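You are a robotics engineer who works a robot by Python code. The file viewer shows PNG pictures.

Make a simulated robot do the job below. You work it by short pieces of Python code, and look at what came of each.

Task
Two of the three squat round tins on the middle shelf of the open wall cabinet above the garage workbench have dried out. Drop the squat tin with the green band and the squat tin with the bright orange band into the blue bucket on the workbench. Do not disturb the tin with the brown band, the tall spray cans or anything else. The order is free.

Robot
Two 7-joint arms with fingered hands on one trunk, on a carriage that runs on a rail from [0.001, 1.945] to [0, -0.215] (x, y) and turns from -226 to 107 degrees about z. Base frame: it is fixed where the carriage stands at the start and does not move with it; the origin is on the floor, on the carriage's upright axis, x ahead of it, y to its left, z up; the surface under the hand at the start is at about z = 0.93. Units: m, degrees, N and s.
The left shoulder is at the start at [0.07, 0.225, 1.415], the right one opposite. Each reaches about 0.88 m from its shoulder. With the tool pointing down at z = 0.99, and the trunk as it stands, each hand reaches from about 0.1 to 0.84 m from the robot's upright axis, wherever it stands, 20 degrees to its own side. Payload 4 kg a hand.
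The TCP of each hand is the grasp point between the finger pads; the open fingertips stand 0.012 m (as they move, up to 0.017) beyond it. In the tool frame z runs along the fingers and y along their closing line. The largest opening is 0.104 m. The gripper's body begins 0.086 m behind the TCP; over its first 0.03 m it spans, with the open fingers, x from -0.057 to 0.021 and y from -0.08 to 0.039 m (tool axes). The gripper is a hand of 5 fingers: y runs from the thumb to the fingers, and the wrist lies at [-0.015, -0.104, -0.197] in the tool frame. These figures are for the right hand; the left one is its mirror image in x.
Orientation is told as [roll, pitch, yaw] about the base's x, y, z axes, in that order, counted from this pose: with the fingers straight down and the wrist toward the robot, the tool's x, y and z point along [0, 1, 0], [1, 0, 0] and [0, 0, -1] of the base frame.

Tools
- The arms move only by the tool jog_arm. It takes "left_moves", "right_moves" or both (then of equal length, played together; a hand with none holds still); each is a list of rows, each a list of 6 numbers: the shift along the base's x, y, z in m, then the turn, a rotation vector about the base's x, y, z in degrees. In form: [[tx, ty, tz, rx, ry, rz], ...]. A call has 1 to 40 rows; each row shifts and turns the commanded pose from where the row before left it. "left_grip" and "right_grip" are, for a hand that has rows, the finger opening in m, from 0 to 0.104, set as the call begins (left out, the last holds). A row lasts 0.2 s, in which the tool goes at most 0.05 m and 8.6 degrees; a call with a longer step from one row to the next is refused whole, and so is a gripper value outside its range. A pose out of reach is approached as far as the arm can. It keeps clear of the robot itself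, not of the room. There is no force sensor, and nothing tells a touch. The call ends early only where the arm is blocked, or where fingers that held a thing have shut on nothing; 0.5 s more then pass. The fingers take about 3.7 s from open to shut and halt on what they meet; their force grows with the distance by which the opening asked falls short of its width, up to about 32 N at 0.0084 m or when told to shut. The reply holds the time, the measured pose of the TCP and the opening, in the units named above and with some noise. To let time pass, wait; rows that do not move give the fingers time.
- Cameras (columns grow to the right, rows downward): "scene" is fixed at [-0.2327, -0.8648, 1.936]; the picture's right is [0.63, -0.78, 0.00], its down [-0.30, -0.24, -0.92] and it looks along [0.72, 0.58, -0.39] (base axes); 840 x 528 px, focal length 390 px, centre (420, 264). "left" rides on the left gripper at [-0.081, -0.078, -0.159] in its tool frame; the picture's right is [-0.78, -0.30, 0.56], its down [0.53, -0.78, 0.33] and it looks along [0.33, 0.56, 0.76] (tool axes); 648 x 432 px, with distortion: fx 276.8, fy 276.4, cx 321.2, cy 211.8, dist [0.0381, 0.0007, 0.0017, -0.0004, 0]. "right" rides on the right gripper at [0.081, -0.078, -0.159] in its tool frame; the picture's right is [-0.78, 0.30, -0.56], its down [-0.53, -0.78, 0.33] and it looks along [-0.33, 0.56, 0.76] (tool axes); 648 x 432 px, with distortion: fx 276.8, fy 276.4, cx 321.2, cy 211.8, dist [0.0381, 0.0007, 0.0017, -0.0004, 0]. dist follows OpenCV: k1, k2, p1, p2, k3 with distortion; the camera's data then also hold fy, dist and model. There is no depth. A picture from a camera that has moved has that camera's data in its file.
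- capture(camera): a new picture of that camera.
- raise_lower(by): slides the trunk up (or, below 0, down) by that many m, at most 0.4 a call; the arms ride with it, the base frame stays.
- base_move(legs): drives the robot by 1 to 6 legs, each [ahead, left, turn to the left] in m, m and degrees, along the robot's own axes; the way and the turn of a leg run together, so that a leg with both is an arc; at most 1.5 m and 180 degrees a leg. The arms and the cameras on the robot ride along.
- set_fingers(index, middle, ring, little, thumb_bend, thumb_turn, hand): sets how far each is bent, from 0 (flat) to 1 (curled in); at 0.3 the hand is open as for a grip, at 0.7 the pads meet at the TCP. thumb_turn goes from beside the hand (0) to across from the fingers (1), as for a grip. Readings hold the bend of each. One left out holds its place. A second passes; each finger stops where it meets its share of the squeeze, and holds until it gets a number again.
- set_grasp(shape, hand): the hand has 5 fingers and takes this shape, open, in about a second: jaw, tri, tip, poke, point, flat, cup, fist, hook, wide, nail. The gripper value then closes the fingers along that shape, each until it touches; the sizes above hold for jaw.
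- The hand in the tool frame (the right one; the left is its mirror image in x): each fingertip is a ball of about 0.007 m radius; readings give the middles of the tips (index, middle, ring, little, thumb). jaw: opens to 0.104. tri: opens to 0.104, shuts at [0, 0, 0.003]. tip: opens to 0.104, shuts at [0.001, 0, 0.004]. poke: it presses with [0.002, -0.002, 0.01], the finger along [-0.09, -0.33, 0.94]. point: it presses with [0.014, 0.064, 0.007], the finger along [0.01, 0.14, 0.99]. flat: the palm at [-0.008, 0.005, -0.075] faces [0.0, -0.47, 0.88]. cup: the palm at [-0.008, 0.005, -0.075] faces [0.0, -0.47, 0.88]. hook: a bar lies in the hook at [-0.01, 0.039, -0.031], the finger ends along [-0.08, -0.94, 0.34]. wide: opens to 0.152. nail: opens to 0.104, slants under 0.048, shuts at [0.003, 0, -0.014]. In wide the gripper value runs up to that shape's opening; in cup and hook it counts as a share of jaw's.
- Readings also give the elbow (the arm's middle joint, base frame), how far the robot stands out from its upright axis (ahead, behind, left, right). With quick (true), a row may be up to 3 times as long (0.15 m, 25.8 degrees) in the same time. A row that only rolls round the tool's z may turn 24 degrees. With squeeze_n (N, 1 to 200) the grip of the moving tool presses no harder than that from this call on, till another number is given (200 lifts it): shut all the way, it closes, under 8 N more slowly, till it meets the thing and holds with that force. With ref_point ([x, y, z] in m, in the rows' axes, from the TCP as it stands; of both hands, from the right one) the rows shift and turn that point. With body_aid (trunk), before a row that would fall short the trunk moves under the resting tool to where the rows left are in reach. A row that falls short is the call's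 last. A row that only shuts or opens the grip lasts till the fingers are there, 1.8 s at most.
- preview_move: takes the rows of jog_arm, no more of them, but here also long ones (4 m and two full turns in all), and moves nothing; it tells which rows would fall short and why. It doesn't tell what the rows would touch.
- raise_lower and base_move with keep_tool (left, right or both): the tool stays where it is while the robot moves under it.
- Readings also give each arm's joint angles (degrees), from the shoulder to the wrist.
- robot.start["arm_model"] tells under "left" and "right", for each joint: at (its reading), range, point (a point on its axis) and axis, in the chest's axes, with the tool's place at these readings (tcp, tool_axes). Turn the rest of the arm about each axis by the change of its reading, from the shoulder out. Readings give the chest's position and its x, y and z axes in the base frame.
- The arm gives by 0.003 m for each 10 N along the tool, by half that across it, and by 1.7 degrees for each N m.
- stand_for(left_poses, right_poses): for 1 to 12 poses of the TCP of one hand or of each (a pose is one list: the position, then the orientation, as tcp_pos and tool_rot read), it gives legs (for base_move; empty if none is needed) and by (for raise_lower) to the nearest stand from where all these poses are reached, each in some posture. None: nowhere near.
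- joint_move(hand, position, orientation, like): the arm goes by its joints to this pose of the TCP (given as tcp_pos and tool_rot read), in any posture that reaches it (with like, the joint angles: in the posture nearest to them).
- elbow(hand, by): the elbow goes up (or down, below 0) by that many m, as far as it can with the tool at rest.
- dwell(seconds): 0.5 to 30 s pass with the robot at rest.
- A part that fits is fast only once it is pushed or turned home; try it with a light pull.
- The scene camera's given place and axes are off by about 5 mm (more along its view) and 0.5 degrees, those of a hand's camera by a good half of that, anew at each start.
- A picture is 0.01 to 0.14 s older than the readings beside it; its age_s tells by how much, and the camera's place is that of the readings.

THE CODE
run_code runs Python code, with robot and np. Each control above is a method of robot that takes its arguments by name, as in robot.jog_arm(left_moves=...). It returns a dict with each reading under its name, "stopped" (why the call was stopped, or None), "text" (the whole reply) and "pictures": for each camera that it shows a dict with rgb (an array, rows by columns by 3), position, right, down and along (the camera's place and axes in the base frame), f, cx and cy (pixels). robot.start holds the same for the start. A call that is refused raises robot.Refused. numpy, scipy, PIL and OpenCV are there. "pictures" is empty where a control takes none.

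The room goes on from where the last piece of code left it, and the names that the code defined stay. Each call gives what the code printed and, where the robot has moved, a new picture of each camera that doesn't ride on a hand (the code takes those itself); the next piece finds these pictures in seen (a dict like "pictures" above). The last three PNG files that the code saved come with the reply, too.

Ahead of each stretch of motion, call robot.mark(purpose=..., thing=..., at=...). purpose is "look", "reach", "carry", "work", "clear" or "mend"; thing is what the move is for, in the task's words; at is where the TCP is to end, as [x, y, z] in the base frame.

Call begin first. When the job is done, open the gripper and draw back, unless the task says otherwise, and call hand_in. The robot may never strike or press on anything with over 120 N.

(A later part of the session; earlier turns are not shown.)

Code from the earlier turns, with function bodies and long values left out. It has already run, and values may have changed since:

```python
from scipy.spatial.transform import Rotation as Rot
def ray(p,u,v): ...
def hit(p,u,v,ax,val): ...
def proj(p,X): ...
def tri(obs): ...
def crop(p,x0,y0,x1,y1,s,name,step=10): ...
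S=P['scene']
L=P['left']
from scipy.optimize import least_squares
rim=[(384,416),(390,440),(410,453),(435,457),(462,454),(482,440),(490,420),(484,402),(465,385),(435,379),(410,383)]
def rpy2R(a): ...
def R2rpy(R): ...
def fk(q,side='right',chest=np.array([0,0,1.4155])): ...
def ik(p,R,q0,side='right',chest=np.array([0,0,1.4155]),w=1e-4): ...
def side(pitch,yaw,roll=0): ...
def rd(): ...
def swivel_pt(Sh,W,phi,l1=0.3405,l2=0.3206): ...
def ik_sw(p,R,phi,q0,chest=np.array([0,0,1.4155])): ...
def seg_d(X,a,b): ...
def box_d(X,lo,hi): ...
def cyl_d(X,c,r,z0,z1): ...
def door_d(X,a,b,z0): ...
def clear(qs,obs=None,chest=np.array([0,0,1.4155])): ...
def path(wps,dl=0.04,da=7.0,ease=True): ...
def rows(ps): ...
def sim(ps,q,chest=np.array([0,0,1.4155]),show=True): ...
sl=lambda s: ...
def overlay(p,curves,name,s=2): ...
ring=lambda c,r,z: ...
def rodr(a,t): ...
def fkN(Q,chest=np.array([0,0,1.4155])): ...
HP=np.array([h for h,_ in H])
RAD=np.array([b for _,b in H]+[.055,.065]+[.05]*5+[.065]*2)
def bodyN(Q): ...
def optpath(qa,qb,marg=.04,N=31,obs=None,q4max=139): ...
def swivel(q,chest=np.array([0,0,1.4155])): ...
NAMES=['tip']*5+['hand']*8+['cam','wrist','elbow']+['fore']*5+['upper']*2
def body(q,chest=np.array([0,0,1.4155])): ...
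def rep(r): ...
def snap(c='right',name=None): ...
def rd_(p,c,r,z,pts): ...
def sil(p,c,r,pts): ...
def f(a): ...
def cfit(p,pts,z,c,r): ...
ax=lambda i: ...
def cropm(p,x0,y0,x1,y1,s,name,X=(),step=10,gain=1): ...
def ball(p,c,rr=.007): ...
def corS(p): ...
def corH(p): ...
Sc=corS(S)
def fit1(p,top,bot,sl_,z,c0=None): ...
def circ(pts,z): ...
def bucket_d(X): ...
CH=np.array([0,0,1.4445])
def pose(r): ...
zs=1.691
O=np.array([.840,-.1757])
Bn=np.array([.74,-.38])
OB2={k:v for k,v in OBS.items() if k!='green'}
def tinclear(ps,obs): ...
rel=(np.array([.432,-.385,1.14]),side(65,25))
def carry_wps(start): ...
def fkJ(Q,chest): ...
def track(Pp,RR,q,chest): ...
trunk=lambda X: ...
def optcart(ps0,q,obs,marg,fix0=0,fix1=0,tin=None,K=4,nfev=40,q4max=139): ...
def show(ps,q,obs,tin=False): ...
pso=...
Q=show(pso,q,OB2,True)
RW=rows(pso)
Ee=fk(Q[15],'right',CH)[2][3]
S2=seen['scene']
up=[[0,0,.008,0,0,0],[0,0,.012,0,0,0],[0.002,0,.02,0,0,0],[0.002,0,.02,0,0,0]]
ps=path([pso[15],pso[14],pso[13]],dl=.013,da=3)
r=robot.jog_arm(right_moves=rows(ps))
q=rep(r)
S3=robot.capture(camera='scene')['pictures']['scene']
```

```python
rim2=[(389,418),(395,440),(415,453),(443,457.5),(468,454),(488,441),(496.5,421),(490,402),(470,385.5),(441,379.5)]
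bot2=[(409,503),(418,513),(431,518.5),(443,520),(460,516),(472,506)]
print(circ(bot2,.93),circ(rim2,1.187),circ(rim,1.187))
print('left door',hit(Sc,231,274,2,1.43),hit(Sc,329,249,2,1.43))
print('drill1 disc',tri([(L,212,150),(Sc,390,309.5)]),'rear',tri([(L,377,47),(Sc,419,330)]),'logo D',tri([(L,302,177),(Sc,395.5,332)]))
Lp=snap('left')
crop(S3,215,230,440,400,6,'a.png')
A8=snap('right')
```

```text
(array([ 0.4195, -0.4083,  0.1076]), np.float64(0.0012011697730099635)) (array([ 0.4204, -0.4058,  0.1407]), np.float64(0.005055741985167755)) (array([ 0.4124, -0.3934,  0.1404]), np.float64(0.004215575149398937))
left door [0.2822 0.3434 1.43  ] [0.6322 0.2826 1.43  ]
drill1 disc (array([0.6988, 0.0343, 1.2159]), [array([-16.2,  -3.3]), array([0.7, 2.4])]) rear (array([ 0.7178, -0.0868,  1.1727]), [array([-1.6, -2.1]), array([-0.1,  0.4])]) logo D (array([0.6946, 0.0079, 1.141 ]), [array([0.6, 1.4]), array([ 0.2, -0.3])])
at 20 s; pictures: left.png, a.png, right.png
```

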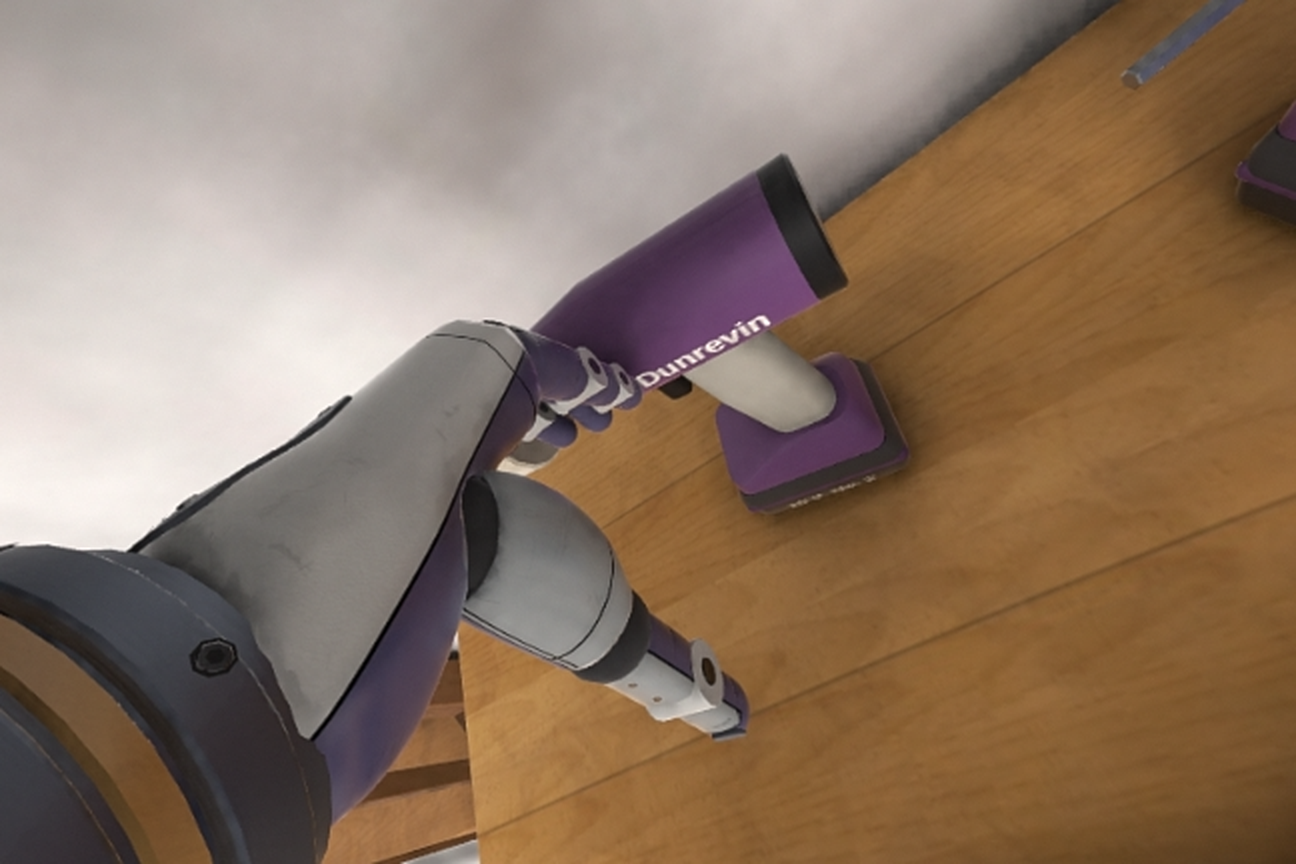

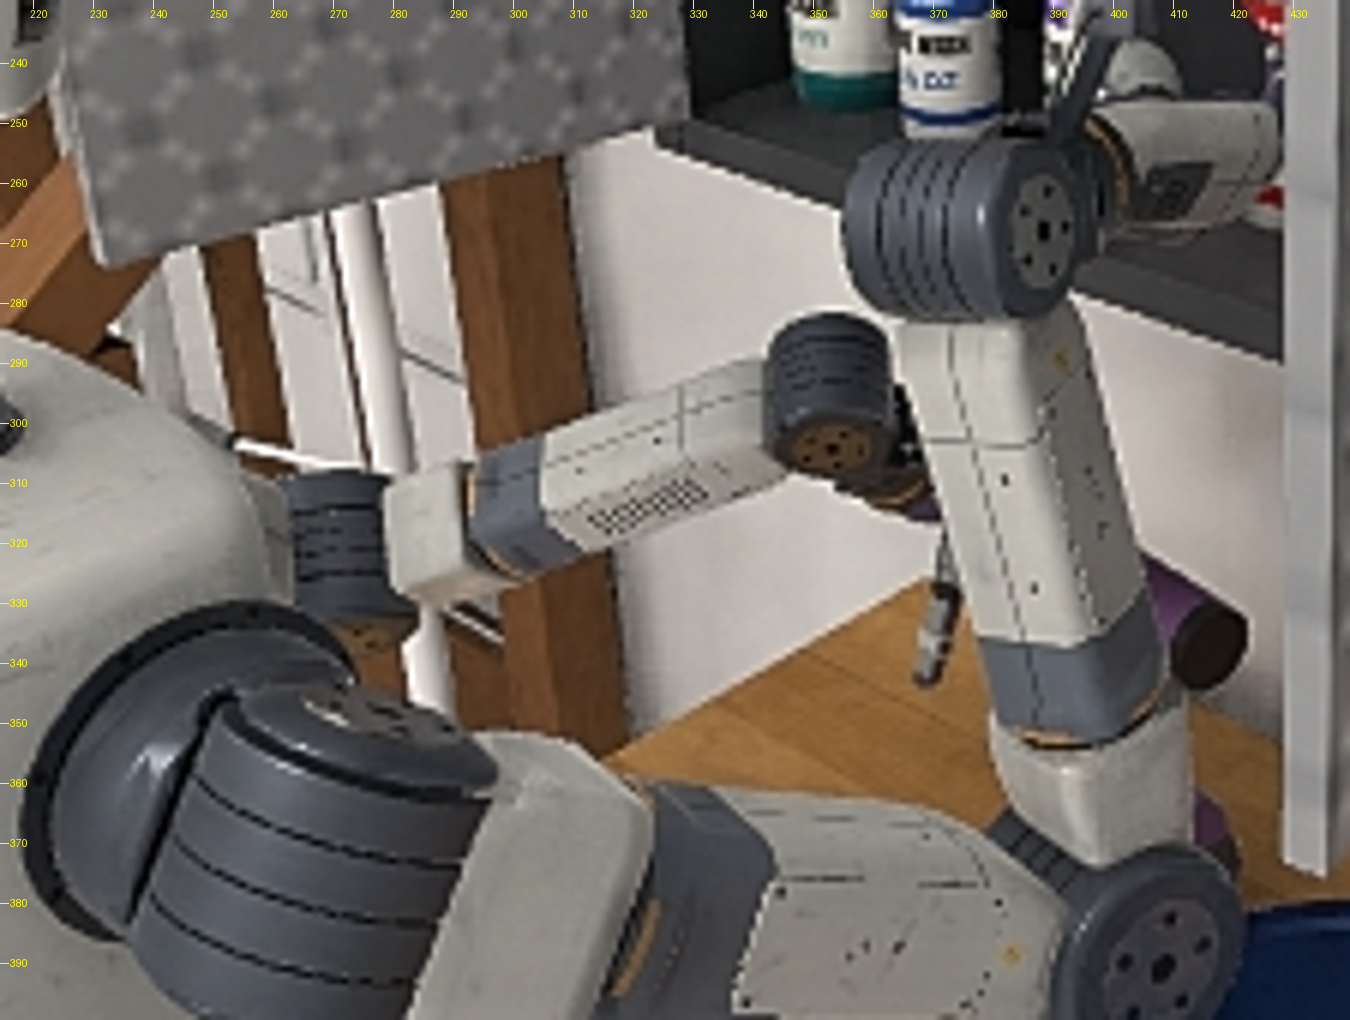

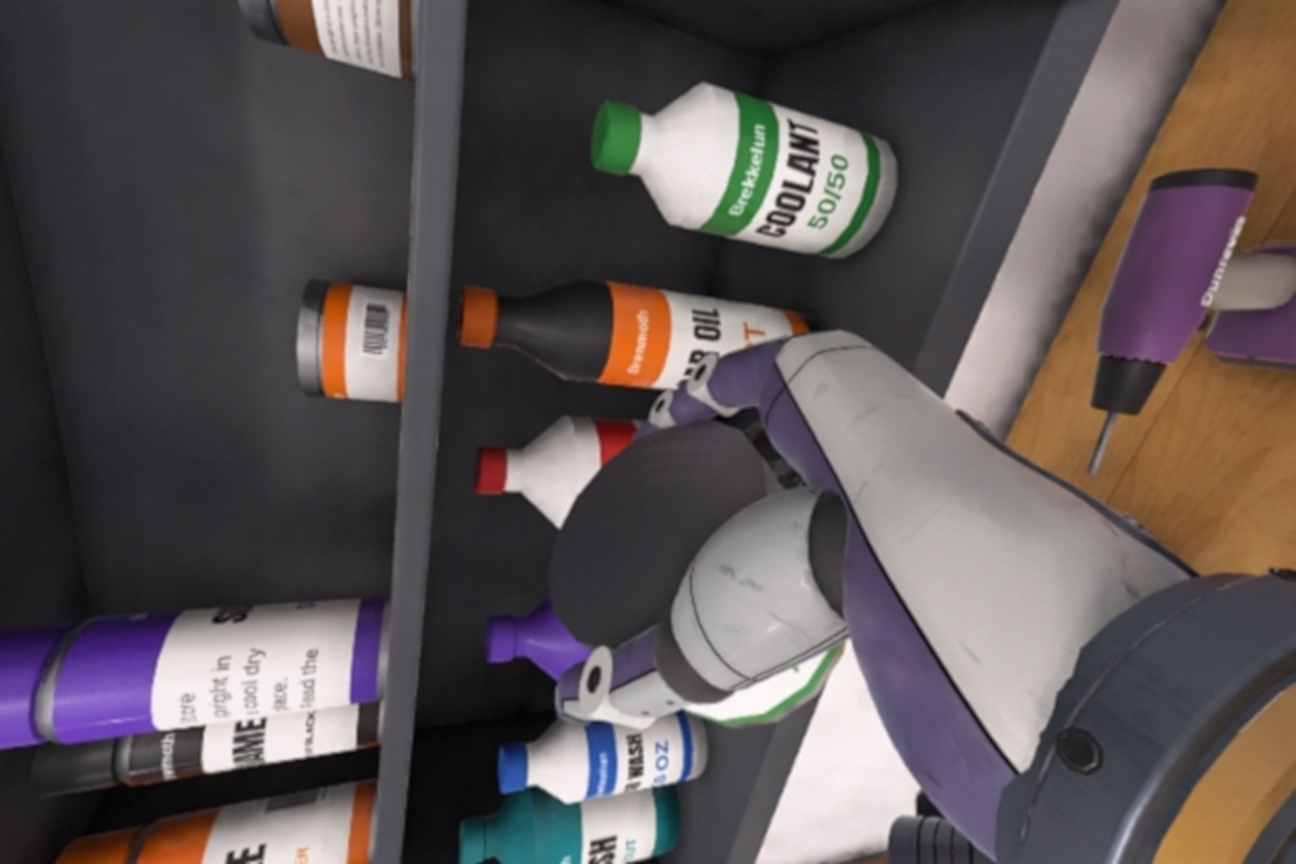

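```python
BC=np.array([.420,-.407])
print('logo D',tri([(L,302,177),(Lp,323,189.5),(Sc,395.5,332)]),'logo n',tri([(L,365,140),(Lp,382,160),(Sc,405,338)]))
ql=np.array(r['left_joint angles']);pl,Rl,_=fk(ql,'left',CH);qr=q.copy();pr,Rr_,_=fk(qr,'right',CH)
ldoor=lambda X:door_d(X,(.632,.283),(.282,.343),1.425)
for dy in np.arange(0,.221,.02):
    ch=CH+[0,dy,0];ql,e=ik(pl,Rl,ql,'left',ch,3e-3);qr,e2=ik(pr,Rr_,qr,'right',ch,3e-3)
    pts=fk(ql,'left',ch)[2];X=np.array([pts[1]+s*(pts[3]-pts[1]) for s in np.linspace(0,1,8)]+[pts[3]+s*(pts[5]-pts[3]) for s in np.linspace(0,1,8)])
    print(round(dy,2),ql.round(0),pts[3].round(3),round((ldoor(X)-.065).min(),3),'|',qr.round(0),fk(qr,'right',ch)[2][3].round(3),round(swivel(qr,ch)))
def robust(ps,ch,obs,phis=(-30,-15,0,15,30,45,60)):
    out={}
    for phi in phis:
        o={}
        for i,(p,R) in enumerate(ps):
            W=p+R@np.array([-.015,-.104,-.197]);Sh=ch+[.07,-.225,0];E=swivel_pt(Sh,W,np.radians(phi))
            X=np.array([W]+[E+s*(W-E) for s in np.linspace(0,.85,6)]+[Sh+s*(E-Sh) for s in (.4,.7)]);X=np.r_[p+HP@R.T,X]
            for k,f in obs.items():
                d=f(X)-RAD;j=d.argmin()
                if k not in o or d[j]<o[k][0]:o[k]=(round(float(d[j]),3),NAMES[j],i)
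            a=np.degrees(np.arccos((W-E)@R@[0,.602,.798]/np.linalg.norm(W-E)));o['q6']=max(o.get('q6',(0,))[0],round(a)),
        out[phi]=o;print(phi,{k:v for k,v in o.items() if v[0]<.05 or k=='q6'})
    return out
for dy in (.16,.2):
  for pit,yaw,z in ((55,10,1.16),(60,20,1.155),(50,0,1.17)):
    rel=(np.array([.432,-.40,z]),side(pit,yaw))
    ps=path([pso[13],([.535,-.215,1.48],side(5,38,16)),([.51,-.255,1.36],side(25,yaw+10,8)),([.47,-.34,1.285],side(42,yaw+4,2)),([.443,-.39,1.24],side(pit-6,yaw)),rel],dl=.03,da=6)
    print('dy',dy,pit,yaw,z,{k:v for k,v in tinclear(ps,OB2).items() if v[0]<.06});robust(ps,CH+[0,dy,0],OB2)
```

```text
logo D (array([0.6952, 0.0074, 1.1414]), [array([0.6, 0.3]), array([0.1, 1.9]), array([ 0.4, -0.4])]) logo n (array([ 0.685 , -0.0484,  1.1423]), [array([0.4, 1.3]), array([0.3, 0.6]), array([ 0.2, -0.3])])
0.0 [ 51.  11. -51.  90.  18. -90.  49.] [0.34  0.273 1.243] 0.072 | [  57.   14.    2.  131.   26. -100.  128.] [ 0.356 -0.31   1.28 ] 7
0.02 [ 52.   8. -52.  87.  17. -91.  50.] [0.344 0.277 1.245] 0.064 | [  56.   16.    5.  130.   29. -100.  126.] [ 0.352 -0.299  1.279] 5
0.04 [ 53.   5. -53.  85.  16. -91.  51.] [0.348 0.281 1.248] 0.056 | [ 56.  17.   9. 129.  32. -99. 124.] [ 0.349 -0.289  1.278] 3
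0.06 [ 53.   3. -54.  82.  15. -90.  52.] [0.35  0.284 1.251] 0.049 | [ 55.  19.  12. 128.  34. -99. 122.] [ 0.345 -0.278  1.278] 1
0.08 [ 54.  -0. -54.  80.  14. -90.  53.] [0.353 0.287 1.255] 0.042 | [ 55.  20.  15. 127.  37. -99. 120.] [ 0.341 -0.266  1.277] -1
0.1 [ 55.  -3. -55.  76.  13. -90.  54.] [0.354 0.29  1.26 ] 0.036 | [ 55.  21.  18. 125.  39. -99. 118.] [ 0.337 -0.255  1.278] -3
0.12 [ 56.  -6. -56.  73.  12. -89.  55.] [0.355 0.293 1.266] 0.03 | [ 54.  23.  20. 123.  42. -98. 116.] [ 0.334 -0.243  1.279] -5
0.14 [ 57.  -9. -56.  69.  12. -88.  56.] [0.355 0.295 1.272] 0.025 | [ 54.  24.  23. 121.  44. -98. 114.] [ 0.33  -0.231  1.28 ] -6
0.16 [ 58. -12. -57.  65.  11. -87.  56.] [0.354 0.297 1.279] 0.02 | [ 54.  25.  25. 119.  46. -98. 112.] [ 0.327 -0.218  1.282] -8
0.18 [ 59. -15. -57.  61.  11. -85.  57.] [0.353 0.298 1.288] 0.016 | [ 54.  27.  27. 117.  47. -97. 109.] [ 0.324 -0.206  1.284] -9
0.2 [ 60. -19. -57.  55.  10. -84.  58.] [0.35  0.299 1.298] 0.012 | [ 54.  28.  29. 114.  49. -97. 107.] [ 0.32  -0.194  1.287] -10
0.22 [ 62. -23. -58.  49.  10. -82.  58.] [0.346 0.299 1.31 ] 0.009 | [ 55.  30.  31. 111.  50. -97. 105.] [ 0.317 -0.182  1.29 ] -11
dy 0.16 55 10 1.16 {'bucket': (0.042, 14), 'cab': (0.054, 4)}
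-30 {'bucket': (0.033, 'hand', 20), 'cab': (0.045, 'tip', 5), 'q6': (107,)}
-15 {'bucket': (0.033, 'hand', 20), 'cab': (0.045, 'tip', 5), 'q6': (101,)}
0 {'bucket': (0.027, 'elbow', 2), 'cab': (0.045, 'tip', 5), 'q6': (94,)}
15 {'bucket': (0.029, 'elbow', 3), 'cab': (0.045, 'tip', 5), 'q6': (90,)}
30 {'bucket': (0.033, 'hand', 20), 'cab': (0.045, 'tip', 5), 'q6': (86,)}
45 {'bucket': (0.033, 'hand', 20), 'cab': (0.045, 'tip', 5), 'q6': (80,)}
60 {'bucket': (0.033, 'hand', 20), 'cab': (0.045, 'tip', 5), 'q6': (74,)}
dy 0.16 60 20 1.155 {'bucket': (0.046, 14), 'cab': (0.054, 4)}
-30 {'bucket': (0.037, 'hand', 20), 'cab': (0.045, 'tip', 5), 'q6': (107,)}
-15 {'bucket': (0.037, 'hand', 20), 'cab': (0.045, 'tip', 5), 'q6': (101,)}
0 {'bucket': (0.027, 'elbow', 2), 'cab': (0.045, 'tip', 5), 'q6': (94,)}
15 {'bucket': (0.028, 'elbow', 3), 'cab': (0.045, 'tip', 5), 'q6': (90,)}
30 {'bucket': (0.037, 'hand', 20), 'cab': (0.045, 'tip', 5), 'q6': (84,)}
45 {'bucket': (0.037, 'hand', 20), 'cab': (0.045, 'tip', 5), 'q6': (77,)}
60 {'bucket': (0.037, 'hand', 20), 'cab': (0.045, 'tip', 5), 'q6': (69,)}
dy 0.16 50 0 1.17 {'bucket': (0.042, 15), 'cab': (0.054, 4)}
-30 {'bucket': (0.032, 'hand', 21), 'cab': (0.045, 'tip', 5), 'q6': (107,)}
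-15 {'bucket': (0.032, 'hand', 21), 'cab': (0.045, 'tip', 5), 'q6': (101,)}
0 {'bucket': (0.027, 'elbow', 3), 'cab': (0.045, 'tip', 5), 'q6': (95,)}
15 {'bucket': (0.029, 'elbow', 3), 'cab': (0.045, 'tip', 5), 'q6': (96,)}
30 {'bucket': (0.032, 'hand', 21), 'cab': (0.045, 'tip', 5), 'q6': (94,)}
45 {'bucket': (0.032, 'hand', 21), 'cab': (0.045, 'tip', 5), 'q6': (92,)}
60 {'bucket': (0.032, 'hand', 21), 'cab': (0.045, 'tip', 5), 'q6': (88,)}
dy 0.2 55 10 1.16 {'bucket': (0.042, 14), 'cab': (0.054, 4)}
-30 {'bucket': (0.033, 'hand', 20), 'cab': (0.045, 'tip', 5), 'q6': (107,)}
-15 {'bucket': (0.033, 'hand', 20), 'cab': (0.045, 'tip', 5), 'q6': (99,)}
0 {'bucket': (0.033, 'hand', 20), 'cab': (0.045, 'tip', 5), 'q6': (92,)}
15 {'bucket': (0.033, 'hand', 20), 'cab': (0.045, 'tip', 5), 'q6': (87,)}
30 {'bucket': (0.033, 'hand', 20), 'cab': (0.045, 'tip', 5), 'q6': (82,)}
45 {'bucket': (0.033, 'hand', 20), 'cab': (0.045, 'tip', 5), 'q6': (75,)}
60 {'bucket': (0.033, 'hand', 20), 'cab': (0.045, 'tip', 5), 'q6': (68,)}
dy 0.2 60 20 1.155 {'bucket': (0.046, 14), 'cab': (0.054, 4)}
-30 {'bucket': (0.037, 'hand', 20), 'cab': (0.045, 'tip', 5), 'q6': (106,)}
-15 {'bucket': (0.037, 'hand', 20), 'cab': (0.045, 'tip', 5), 'q6': (99,)}
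0 {'bucket': (0.037, 'hand', 20), 'cab': (0.045, 'tip', 5), 'q6': (92,)}
15 {'bucket': (0.037, 'hand', 20), 'cab': (0.045, 'tip', 5), 'q6': (87,)}
30 {'bucket': (0.037, 'hand', 20), 'cab': (0.045, 'tip', 5), 'q6': (81,)}
45 {'bucket': (0.037, 'hand', 20), 'cab': (0.045, 'tip', 5), 'q6': (73,)}
60 {'bucket': (0.037, 'hand', 20), 'cab': (0.045, 'tip', 5), 'q6': (65,)}
dy 0.2 50 0 1.17 {'bucket': (0.042, 15), 'cab': (0.054, 4)}
-30 {'bucket': (0.032, 'hand', 21), 'cab': (0.045, 'tip', 5), 'q6': (107,)}
-15 {'bucket': (0.032, 'hand', 21), 'cab': (0.045, 'tip', 5), 'q6': (99,)}
0 {'bucket': (0.032, 'hand', 21), 'cab': (0.045, 'tip', 5), 'q6': (93,)}
15 {'bucket': (0.032, 'hand', 21), 'cab': (0.045, 'tip', 5), 'q6': (92,)}
30 {'bucket': (0.032, 'hand', 21), 'cab': (0.045, 'tip', 5), 'q6': (89,)}
45 {'bucket': (0.032, 'hand', 21), 'cab': (0.045, 'tip', 5), 'q6': (86,)}
60 {'bucket': (0.032, 'hand', 21), 'cab': (0.045, 'tip', 5), 'q6': (81,)}
at 20 s; pictures: none, as the robot has not moved
```

```python
hd=np.radians(8);dy=.19
Rz=Rot.from_euler('z',hd).as_matrix();Shn=Rz@[.07,-.225,0]+CH+[0,dy,0];chn=Shn-[.07,-.225,0];print(Shn)
rel=(np.array([.428,-.402,1.15]),side(58,14))
ps=path([pso[13],([.535,-.215,1.48],side(5,38,16)),([.51,-.255,1.36],side(25,25,8)),([.47,-.34,1.285],side(42,18,2)),([.44,-.39,1.24],side(52,15)),rel],dl=.03,da=6)
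robust(ps,chn,OB2)
for pit,yaw in((16,10),(18,10),(18,14)):
    R=side(pit,yaw);pp=np.r_[O,1.742]+.005*R[:,2]*[1,1,0];print(pit,yaw,np.linalg.norm(pp+R@[-.015,-.104,-.197]-Shn))
ql=np.array(r['left_joint angles']);pl,Rl,_=fk(ql,'left',CH)
lps=path([(pl,Rl),(pl+[-.035,0,-.004],Rl),(pl+[-.08,0,-.045],Rl)],dl=.028)
for p_,R_ in lps: ql,e=ik(p_,R_,ql,'left',CH,3e-3)
pts=fk(ql,'left',CH)[2];X=np.array([pts[1]+s*(pts[3]-pts[1]) for s in np.linspace(0,1,8)]+[pts[3]+s*(pts[5]-pts[3]) for s in np.linspace(0,1,8)]);print(ql,pts[3])
print([round((ldoor(X@Rot.from_euler('z',hd*s).as_matrix().T+[0,dy*s,0])-.065).min(),3) for s in np.linspace(0,1,8)],Rz@pts[3]+[0,dy,0])
print('stair foot',hit(Sc,258,472,2,0),hit(Sc,318,355,0,.89))
print(robot.preview_move(left_moves=rows(lps))['text'])
```

```text
[ 0.1006 -0.0231  1.4445]
-30 {'bucket': (0.029, 'hand', 20), 'cab': (0.045, 'tip', 5), 'q6': (111,)}
-15 {'bucket': (0.029, 'hand', 20), 'cab': (0.045, 'tip', 5), 'q6': (103,)}
0 {'bucket': (0.029, 'hand', 20), 'cab': (0.045, 'tip', 5), 'q6': (95,)}
15 {'bucket': (0.029, 'hand', 20), 'cab': (0.045, 'tip', 5), 'q6': (88,)}
30 {'bucket': (0.029, 'hand', 20), 'cab': (0.045, 'tip', 5), 'q6': (81,)}
45 {'bucket': (0.029, 'hand', 20), 'cab': (0.045, 'tip', 5), 'q6': (74,)}
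60 {'bucket': (0.029, 'hand', 20), 'cab': (0.045, 'tip', 5), 'q6': (66,)}
16 10 0.6383167686635002
18 10 0.6430649476775713
18 14 0.6414155316624991
[ 41.0724  15.1826 -55.0099 104.1719  12.0248 -93.9322  56.319 ] [0.2971 0.2983 1.2015]
[np.float64(0.092), np.float64(0.084), np.float64(0.08), np.float64(0.082), np.float64(0.09), np.float64(0.078), np.float64(0.062), np.float64(0.05)] [0.2527 0.5267 1.2015]
stair foot [0.4261 0.8645 0.    ] [0.89   0.8296 0.5589]
every row is in reach
left fingertips at the last pose, as now bent (base frame): [[0.603, 0.013, 1.112], [0.604, 0.03, 1.111], [0.605, 0.047, 1.115], [0.602, 0.062, 1.134], [0.486, 0.019, 1.113]]
at 20 s; pictures: scene
```

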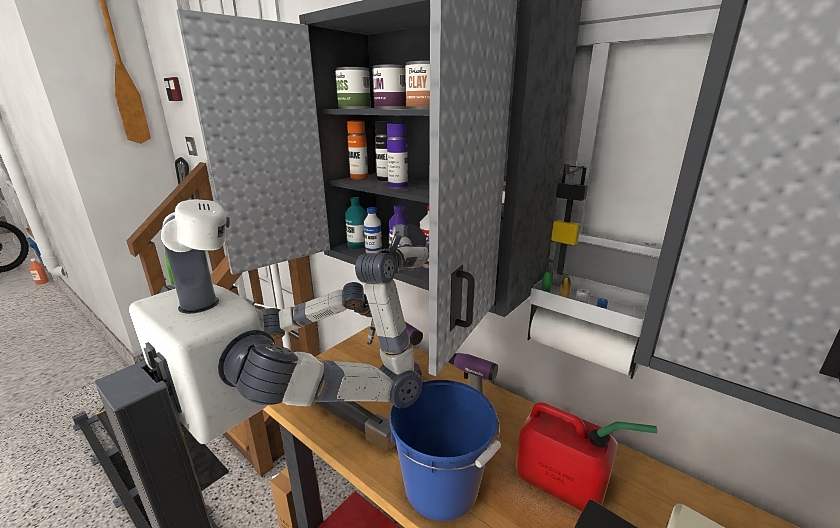

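```python
robot.mark(purpose='clear',thing='idle left hand, away from the drill before the slide',at=[float(x) for x in lps[-1][0]])
r=robot.jog_arm(left_moves=rows(lps));q=rep(r);print(r['left_elbow'],r['left_joint angles'])
if r['stopped'] is None and r['left_elbow'][2]<1.235:
    robot.mark(purpose='carry',thing='squat tin with the green band',at=[float(x) for x in rel[0]])
    r=robot.base_move(legs=[[0.013,0.19,8]],keep_tool='right');print(r['text'])
A9=snap()
```

```text
stopped None t 21.0 tcp [0.5485, -0.2011, 1.6091] [104.1, 25.6, -39.1] gap 0.0761 q [  56.6   14.3    2.1  131.2   25.8 -100.2  127.9] elbow [0.3566, -0.3081, 1.2796] sw 7 chest [ 0.0003 -0.0003  1.445 ] left [0.544, 0.0207, 1.1153]
[0.2957, 0.2972, 1.2003] [40.5, 15.0, -54.3, 104.6, 11.5, -94.2, 55.8]
time: 25.4
left_tcp_pos: [0.5353, 0.2875, 1.1159]
left_tool_rot: [-0.1, 0.0, 8.2]
left_finger_gap: 0.1037
left_shape: jaw
left_bend: [0.3, 0.3, 0.3, 0.3, 0.3, 0.97]
left_fingertips: [[-0.0054, 0.0582, 0.0033], [0.0112, 0.0594, 0.0041], [0.0279, 0.0598, 0.0007], [0.0431, 0.0573, -0.019], [-0.0001, -0.0593, 0.0029]]
left_joint angles: [40.5, 15.0, -54.3, 104.5, 11.6, -94.2, 55.7]
left_elbow: [0.248, 0.5251, 1.1988]
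right_tcp_pos: [0.5486, -0.2002, 1.6081]
right_tool_rot: [104.0, 25.3, -38.9]
right_finger_gap: 0.0762
right_shape: jaw
right_bend: [0.46, 0.45, 0.44, 0.47, 0.35, 0.99]
right_fingertips: [[0.006, 0.0378, 0.0036], [-0.0114, 0.0388, 0.0044], [-0.0284, 0.0421, -0.0007], [-0.0433, 0.0403, -0.0124], [-0.0001, -0.0512, 0.0035]]
right_joint angles: [51.9, 34.1, 38.9, 118.2, 50.3, -102.7, 107.5]
right_elbow: [0.3501, -0.1892, 1.2883]
trunk travel left (down, up): [-0.939, 0.001]
robot x, y, heading: [0.0009, 0.1878, 8.0]
stands out: [0.62, 0.228, 1.972, 0.637]
chest position: [-0.0001, 0.19, 1.4456]
chest axes: [[0.9898, 0.1427, -0.0002], [-0.1427, 0.9898, 0.0005], [0.0003, -0.0005, 1.0]]
at 25 s; pictures: scene, right.png
```

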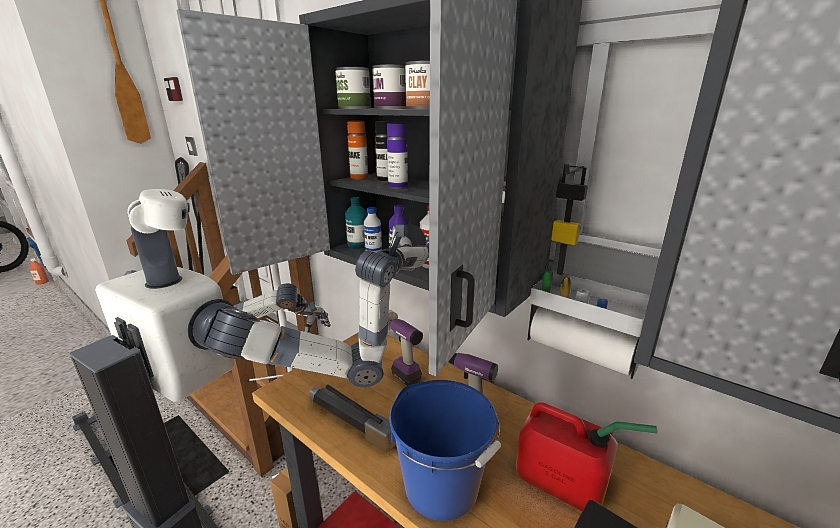

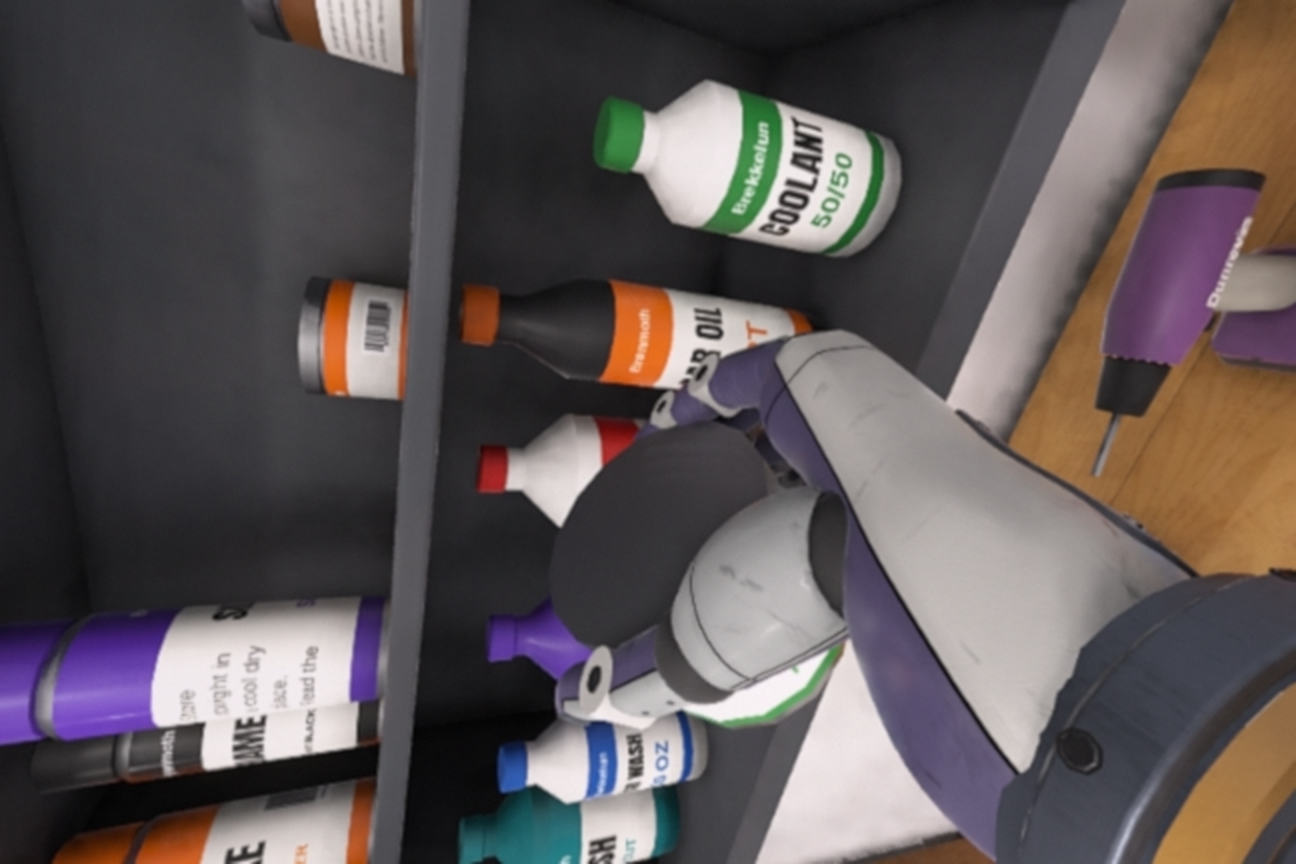

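```python
CP=np.array(r['chest position']);CR=np.array(r['chest axes']).T
Shn=CP+CR@[.07,-.225,0];chn=Shn-[.07,-.225,0]
OB3={k:v for k,v in OB2.items() if k not in('lfore','lhand')}
OB3['lhand']=lambda X:seg_d(X,[.47,.195,1.276],[.43,.29,1.31])-.04
OB3['drill1']=lambda X:box_d(X,[.67,-.5,.93],[.8,.15,1.18])
cur=pose(r)
rel=(np.array([.435,-.403,1.155]),side(62,18))
ps=path([cur,([.545,-.245,1.48],side(6,36,16)),([.525,-.295,1.37],side(24,26,8)),([.48,-.355,1.29],side(42,20,2)),([.448,-.392,1.24],side(54,18)),rel],dl=.03,da=6)
robust(ps,chn,OB3);print({k:v for k,v in tinclear(ps,OB3).items() if v[0]<.07})
print([round(np.linalg.norm(p+R@[-.015,-.104,-.197]-Shn),3) for p,R in ps])
print(robot.preview_move(right_moves=rows(ps))['text'])
```

```text
-30 {'bucket': (0.036, 'hand', 19), 'cab': (0.037, 'tip', 5), 'q6': (110,)}
-15 {'bucket': (0.036, 'hand', 19), 'cab': (0.037, 'tip', 5), 'q6': (102,)}
0 {'bucket': (0.032, 'elbow', 3), 'cab': (0.037, 'tip', 5), 'q6': (93,)}
15 {'bucket': (0.036, 'hand', 19), 'cab': (0.037, 'tip', 5), 'q6': (88,)}
30 {'bucket': (0.036, 'hand', 19), 'cab': (0.037, 'tip', 5), 'q6': (82,)}
45 {'bucket': (0.036, 'hand', 19), 'cab': (0.037, 'tip', 5), 'q6': (74,)}
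60 {'bucket': (0.036, 'hand', 19), 'cab': (0.037, 'tip', 5), 'q6': (66,)}
{'bucket': (0.052, 13), 'cab': (0.045, 5)}
[np.float64(0.374), np.float64(0.369), np.float64(0.361), np.float64(0.355), np.float64(0.349), np.float64(0.345), np.float64(0.341), np.float64(0.336), np.float64(0.334), np.float64(0.335), np.float64(0.339), np.float64(0.343), np.float64(0.346), np.float64(0.351), np.float64(0.359), np.float64(0.368), np.float64(0.374), np.float64(0.382), np.float64(0.389), np.float64(0.393)]
every row is in reach
right fingertips at the last pose, as now bent (base frame): [[0.453, -0.436, 1.155], [0.439, -0.442, 1.147], [0.424, -0.45, 1.143], [0.406, -0.454, 1.146], [0.42, -0.353, 1.153]]
at 25 s; pictures: scene
```

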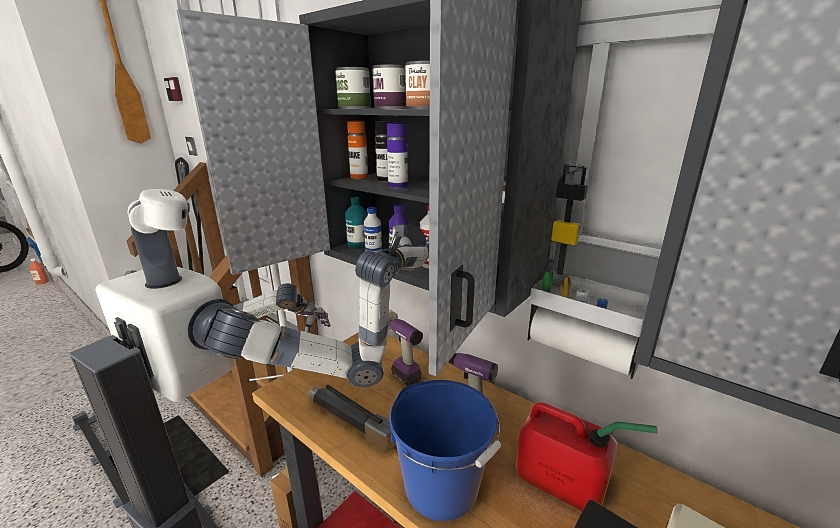

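```python
ps=path([cur,([.537,-.228,1.48],side(6,32,14)),([.518,-.28,1.37],side(24,23,7)),([.48,-.35,1.29],side(42,19,2)),([.448,-.392,1.24],side(54,18)),rel],dl=.03,da=6)
o=robust(ps,chn,OB3,(-15,0,15));robust(ps[:9],chn,{'bucket':bucket_d},(0,10))
pv=robot.preview_move(right_moves=rows(ps));print(pv['text'])
if 'every row' in pv['text'] and min(v[0] for x in o.values() for v in x.values())>.03:
    robot.mark(purpose='carry',thing='squat tin with the green band',at=[float(x) for x in rel[0]])
    r=robot.jog_arm(right_moves=rows(ps));q=rep(r)
    A10=corH(robot.capture(camera='right')['pictures']['right'])
    overlay(A10,[ring(BC,.14,1.187),ring(BC,.105,.935)],'a.png')
```

```text
-15 {'bucket': (0.036, 'hand', 20), 'cab': (0.048, 'tip', 5), 'q6': (102,)}
0 {'bucket': (0.033, 'elbow', 2), 'cab': (0.048, 'tip', 5), 'q6': (93,)}
15 {'bucket': (0.036, 'hand', 20), 'cab': (0.048, 'tip', 5), 'q6': (88,)}
0 {'bucket': (0.033, 'elbow', 2), 'q6': (93,)}
10 {'bucket': (0.034, 'elbow', 3), 'q6': (87,)}
every row is in reach
right fingertips at the last pose, as now bent (base frame): [[0.454, -0.436, 1.155], [0.44, -0.442, 1.147], [0.424, -0.45, 1.143], [0.406, -0.454, 1.146], [0.421, -0.353, 1.153]]
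stopped None t 29.9 tcp [0.4349, -0.4031, 1.1561] [28.4, -0.4, -71.8] gap 0.0779 q [-14.6  27.1  55.9 114.5  24.4 -79.4  52. ] elbow [0.0623, -0.2019, 1.1558] sw 29 chest [-0.0002  0.1903  1.4456] left [0.5352, 0.2877, 1.1159]
at 30 s; pictures: scene, a.png
```

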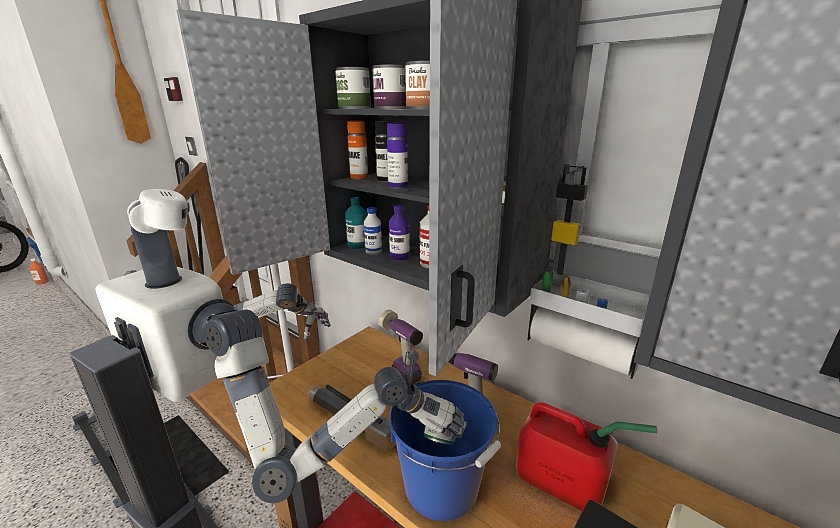

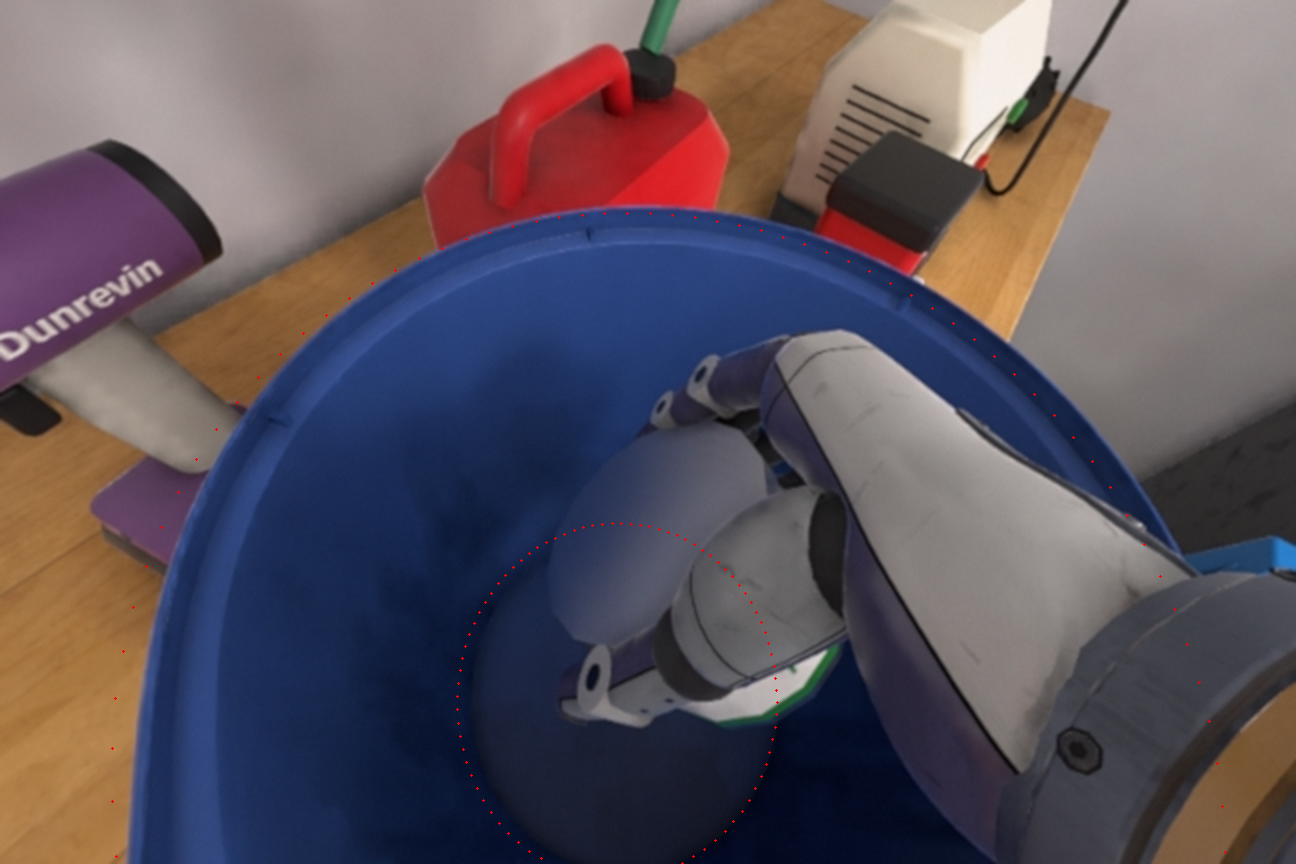

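```python
robot.mark(purpose='clear',thing='squat tin with the green band',at=[float(x) for x in rel[0]])
r=robot.jog_arm(right_moves=[[0]*6],right_grip=0.104);q=rep(r)
A11=snap()
```

```text
stopped None t 31.1 tcp [0.4349, -0.4033, 1.1561] [28.1, -0.3, -71.9] gap 0.1028 q [-14.6  27.1  55.9 114.4  24.3 -79.4  52. ] elbow [0.0619, -0.1993, 1.1576] sw 29 chest [-0.0004  0.1905  1.4456] left [0.535, 0.2878, 1.1159]
at 31 s; pictures: scene, right.png
```

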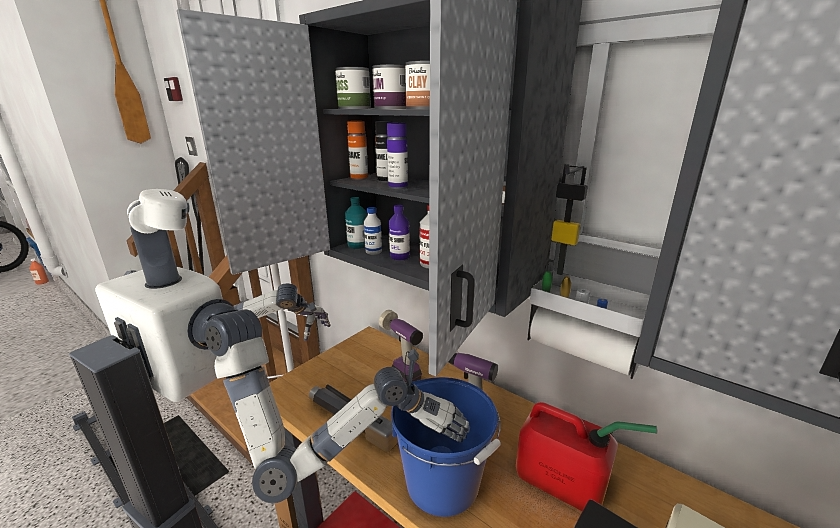

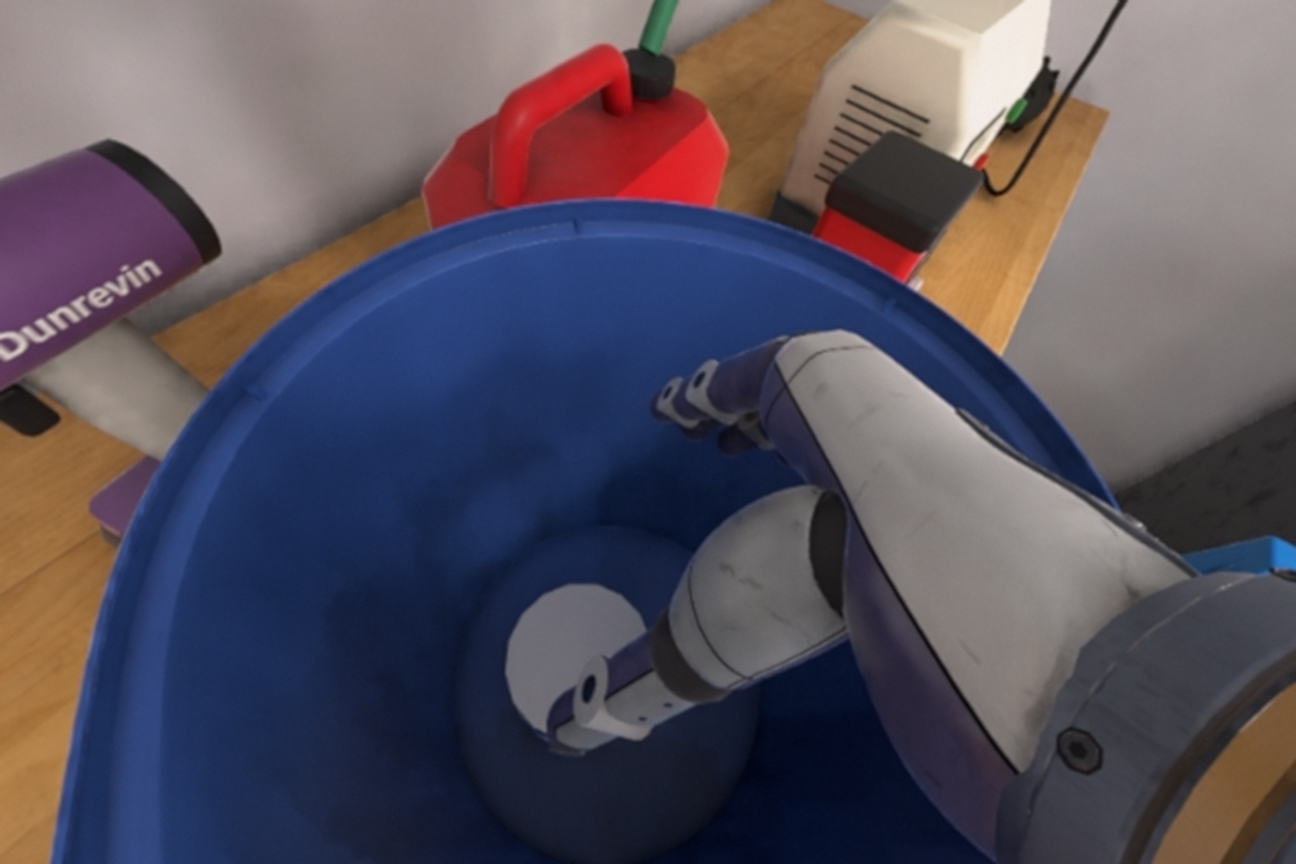

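```python
def bucket_fit(p):
    im=p['rgb'].astype(float);b=im[...,2]-im[...,0]
    pts=[]
    from scipy.ndimage import map_coordinates
    c=np.array([441.,485.])
    for a in np.radians(np.linspace(40,140,21)):
        t=np.arange(15,55,.1);uv=c+np.outer(t,[np.cos(a),np.sin(a)]);uv=uv[uv[:,1]<527]
        v=map_coordinates(b,[uv[:,1],uv[:,0]],order=1);j=np.argmax(v<0);pts.append(uv[j])
    return circ(pts,.93)
S4=robot.capture(camera='scene')['pictures']['scene']
b0=bucket_fit(S)[0];print(b0,bucket_fit(S3),bucket_fit(S4))
A11c=corH(A11)
def circp(p,pts,z):
    Q=np.array([hit(p,u,v,2,z)[:2] for u,v in pts])
    r=least_squares(lambda a:np.linalg.norm(Q-a[:2],axis=1)-a[2],[*Q.mean(0),.1]);return r.x,np.abs(r.fun).max()
for z in (1.18,1.19,1.2):print(z,circp(A11c,[(26,430),(42,330),(78,233),(140,161),(215,115),(300,99),(390,110),(460,146),(500,178),(557,250)],z))
print('tin',circp(A11c,[(252,325),(262,303),(290,291),(315,300),(256,347),(270,363)],1.0),'floor',circp(A11c,[(228,350),(245,295),(300,263),(378,350),(360,400),(250,410)],.935))
```

```text
[ 0.3988 -0.4027  0.0945] (array([ 0.4098, -0.415 ,  0.0972]), np.float64(0.001162327446392622)) (array([ 0.4228, -0.4096,  0.099 ]), np.float64(0.0004087399613829229))
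1.18 (array([ 0.4274, -0.4124,  0.1512]), np.float64(0.0033691943104234845))
1.19 (array([ 0.4261, -0.407 ,  0.1415]), np.float64(0.003151520787922968))
1.2 (array([ 0.4249, -0.4016,  0.1317]), np.float64(0.002933845255588763))
tin (array([ 0.4432, -0.3874,  0.0405]), np.float64(0.0012087243798714828)) floor (array([ 0.4267, -0.4044,  0.0994]), np.float64(0.0012297760119651113))
at 31 s; pictures: none, as the robot has not moved
```

```python
BC=np.array([.428,-.404])
yo=9;diro=np.array([np.cos(np.radians(yo)),np.sin(np.radians(yo)),0])
Ro=side(15,yo);po=np.r_[O,1.743]+.005*diro
cur=pose(r)
preo=(po-.085*diro+[0,0,.008],side(13,yo))
w=[cur,([.45,-.39,1.24],side(54,18)),([.48,-.345,1.29],side(42,17)),([.518,-.28,1.37],side(25,15)),([.545,-.235,1.5],side(9,13)),([.568,-.222,1.66],side(0,11)),([.595,-.215,1.735],side(2,10)),([.655,-.205,1.757],side(9,yo)),preo]
ps=path(w,dl=.037,da=6.5);print(len(ps))
robust(ps,chn,OB3);robust(ps[5:],chn,{'bucket':bucket_d},(0,15,30))
print('grasp');robust([(po,Ro)],chn,OB3,(-30,0,30,60));print(np.linalg.norm(po+Ro@[-.015,-.104,-.197]-Shn))
print(robot.preview_move(right_moves=rows(ps+[(po,Ro)]))['text'])
```

```text
25
-30 {'bucket': (0.03, 'hand', 0), 'low': (0.024, 'tip', 24), 'shelf': (0.013, 'tip', 24), 'upper': (0.028, 'cam', 24), 'orange': (0.047, 'tip', 24), 'q6': (98,)}
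-15 {'bucket': (0.03, 'hand', 0), 'low': (0.024, 'tip', 24), 'shelf': (0.013, 'tip', 24), 'upper': (0.028, 'cam', 24), 'orange': (0.047, 'tip', 24), 'q6': (96,)}
0 {'bucket': (0.03, 'hand', 0), 'low': (0.024, 'tip', 24), 'shelf': (0.013, 'tip', 24), 'upper': (0.028, 'cam', 24), 'orange': (0.047, 'tip', 24), 'q6': (97,)}
15 {'bucket': (0.03, 'hand', 0), 'low': (0.024, 'tip', 24), 'shelf': (0.013, 'tip', 24), 'upper': (0.028, 'cam', 24), 'orange': (0.047, 'tip', 24), 'q6': (97,)}
30 {'bucket': (0.03, 'hand', 0), 'low': (0.024, 'tip', 24), 'shelf': (0.013, 'tip', 24), 'upper': (0.028, 'cam', 24), 'orange': (0.047, 'tip', 24), 'q6': (94,)}
45 {'bucket': (0.03, 'hand', 0), 'low': (0.024, 'tip', 24), 'shelf': (0.013, 'tip', 24), 'upper': (0.028, 'cam', 24), 'orange': (0.047, 'tip', 24), 'q6': (90,)}
60 {'bucket': (0.03, 'hand', 0), 'low': (0.024, 'tip', 24), 'shelf': (0.013, 'tip', 24), 'upper': (0.028, 'cam', 24), 'orange': (0.047, 'tip', 24), 'q6': (85,)}
0 {'q6': (97,)}
15 {'bucket': (0.034, 'elbow', 8), 'q6': (97,)}
30 {'q6': (94,)}
grasp
-30 {'low': (0.017, 'tip', 0), 'shelf': (0.006, 'tip', 0), 'upper': (0.021, 'cam', 0), 'back': (0.01, 'tip', 0), 'purple': (0.047, 'wrist', 0), 'orange': (0.008, 'hand', 0), 'q6': (58,)}
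0 {'low': (0.017, 'tip', 0), 'shelf': (0.006, 'tip', 0), 'upper': (0.021, 'cam', 0), 'back': (0.01, 'tip', 0), 'purple': (0.047, 'wrist', 0), 'orange': (0.008, 'hand', 0), 'q6': (63,)}
30 {'low': (0.017, 'tip', 0), 'shelf': (0.006, 'tip', 0), 'upper': (0.021, 'cam', 0), 'back': (0.01, 'tip', 0), 'purple': (0.047, 'wrist', 0), 'orange': (0.008, 'hand', 0), 'q6': (64,)}
60 {'low': (0.017, 'tip', 0), 'shelf': (0.006, 'tip', 0), 'upper': (0.021, 'cam', 0), 'back': (0.01, 'tip', 0), 'purple': (0.047, 'wrist', 0), 'orange': (0.008, 'hand', 0), 'q6': (62,)}
0.6362496236449974
every row is in reach
right fingertips at the last pose, as now bent (base frame): [[0.858, -0.229, 1.748], [0.855, -0.232, 1.731], [0.847, -0.234, 1.716], [0.825, -0.234, 1.706], [0.838, -0.115, 1.743]]
at 31 s; pictures: scene
```

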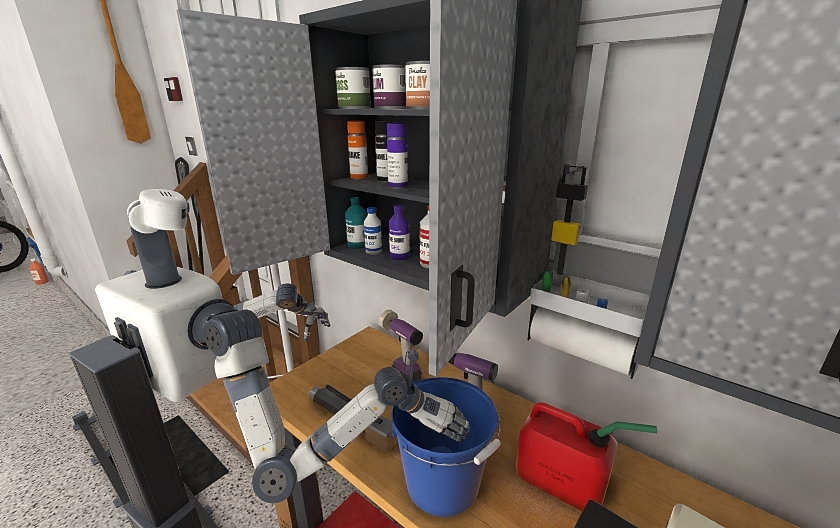

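```python
w[5]=([.563,-.222,1.66],side(0,11));w[6]=([.588,-.215,1.74],side(2,10));w[7]=([.655,-.205,1.762],side(9,yo))
ps=path(w,dl=.036,da=6.5)
pv=robot.preview_move(right_moves=rows(ps));print(pv['text'])
if 'every row' in pv['text']:
    robot.mark(purpose='reach',thing='squat tin with the bright orange band',at=[float(x) for x in po])
    r=robot.jog_arm(right_moves=rows(ps));q=rep(r);print(preo[0])
    A12=robot.capture(camera='right')['pictures']['right'];A12c=corH(A12)
    overlay(A12c,[ring(O,.04,zs),ring(O,.04,1.7555),ring(Bn,.04,zs),ring(Bn,.04,1.7555)],'a.png')
```

```text
every row is in reach
right fingertips at the last pose, as now bent (base frame): [[0.774, -0.243, 1.756], [0.772, -0.245, 1.739], [0.764, -0.247, 1.723], [0.742, -0.248, 1.713], [0.754, -0.128, 1.751]]
stopped None t 36.6 tcp [0.7598, -0.188, 1.7515] [77.1, 0.3, -80.9] gap 0.1028 q [ 95.4  29.5 -17.2  68.   -3.1 -84.5  98. ] elbow [0.4162, -0.1411, 1.4904] sw 18 chest [-0.0005  0.1904  1.4457] left [0.535, 0.2877, 1.1161]
[ 0.761  -0.1882  1.751 ]
at 37 s; pictures: scene, a.png
```

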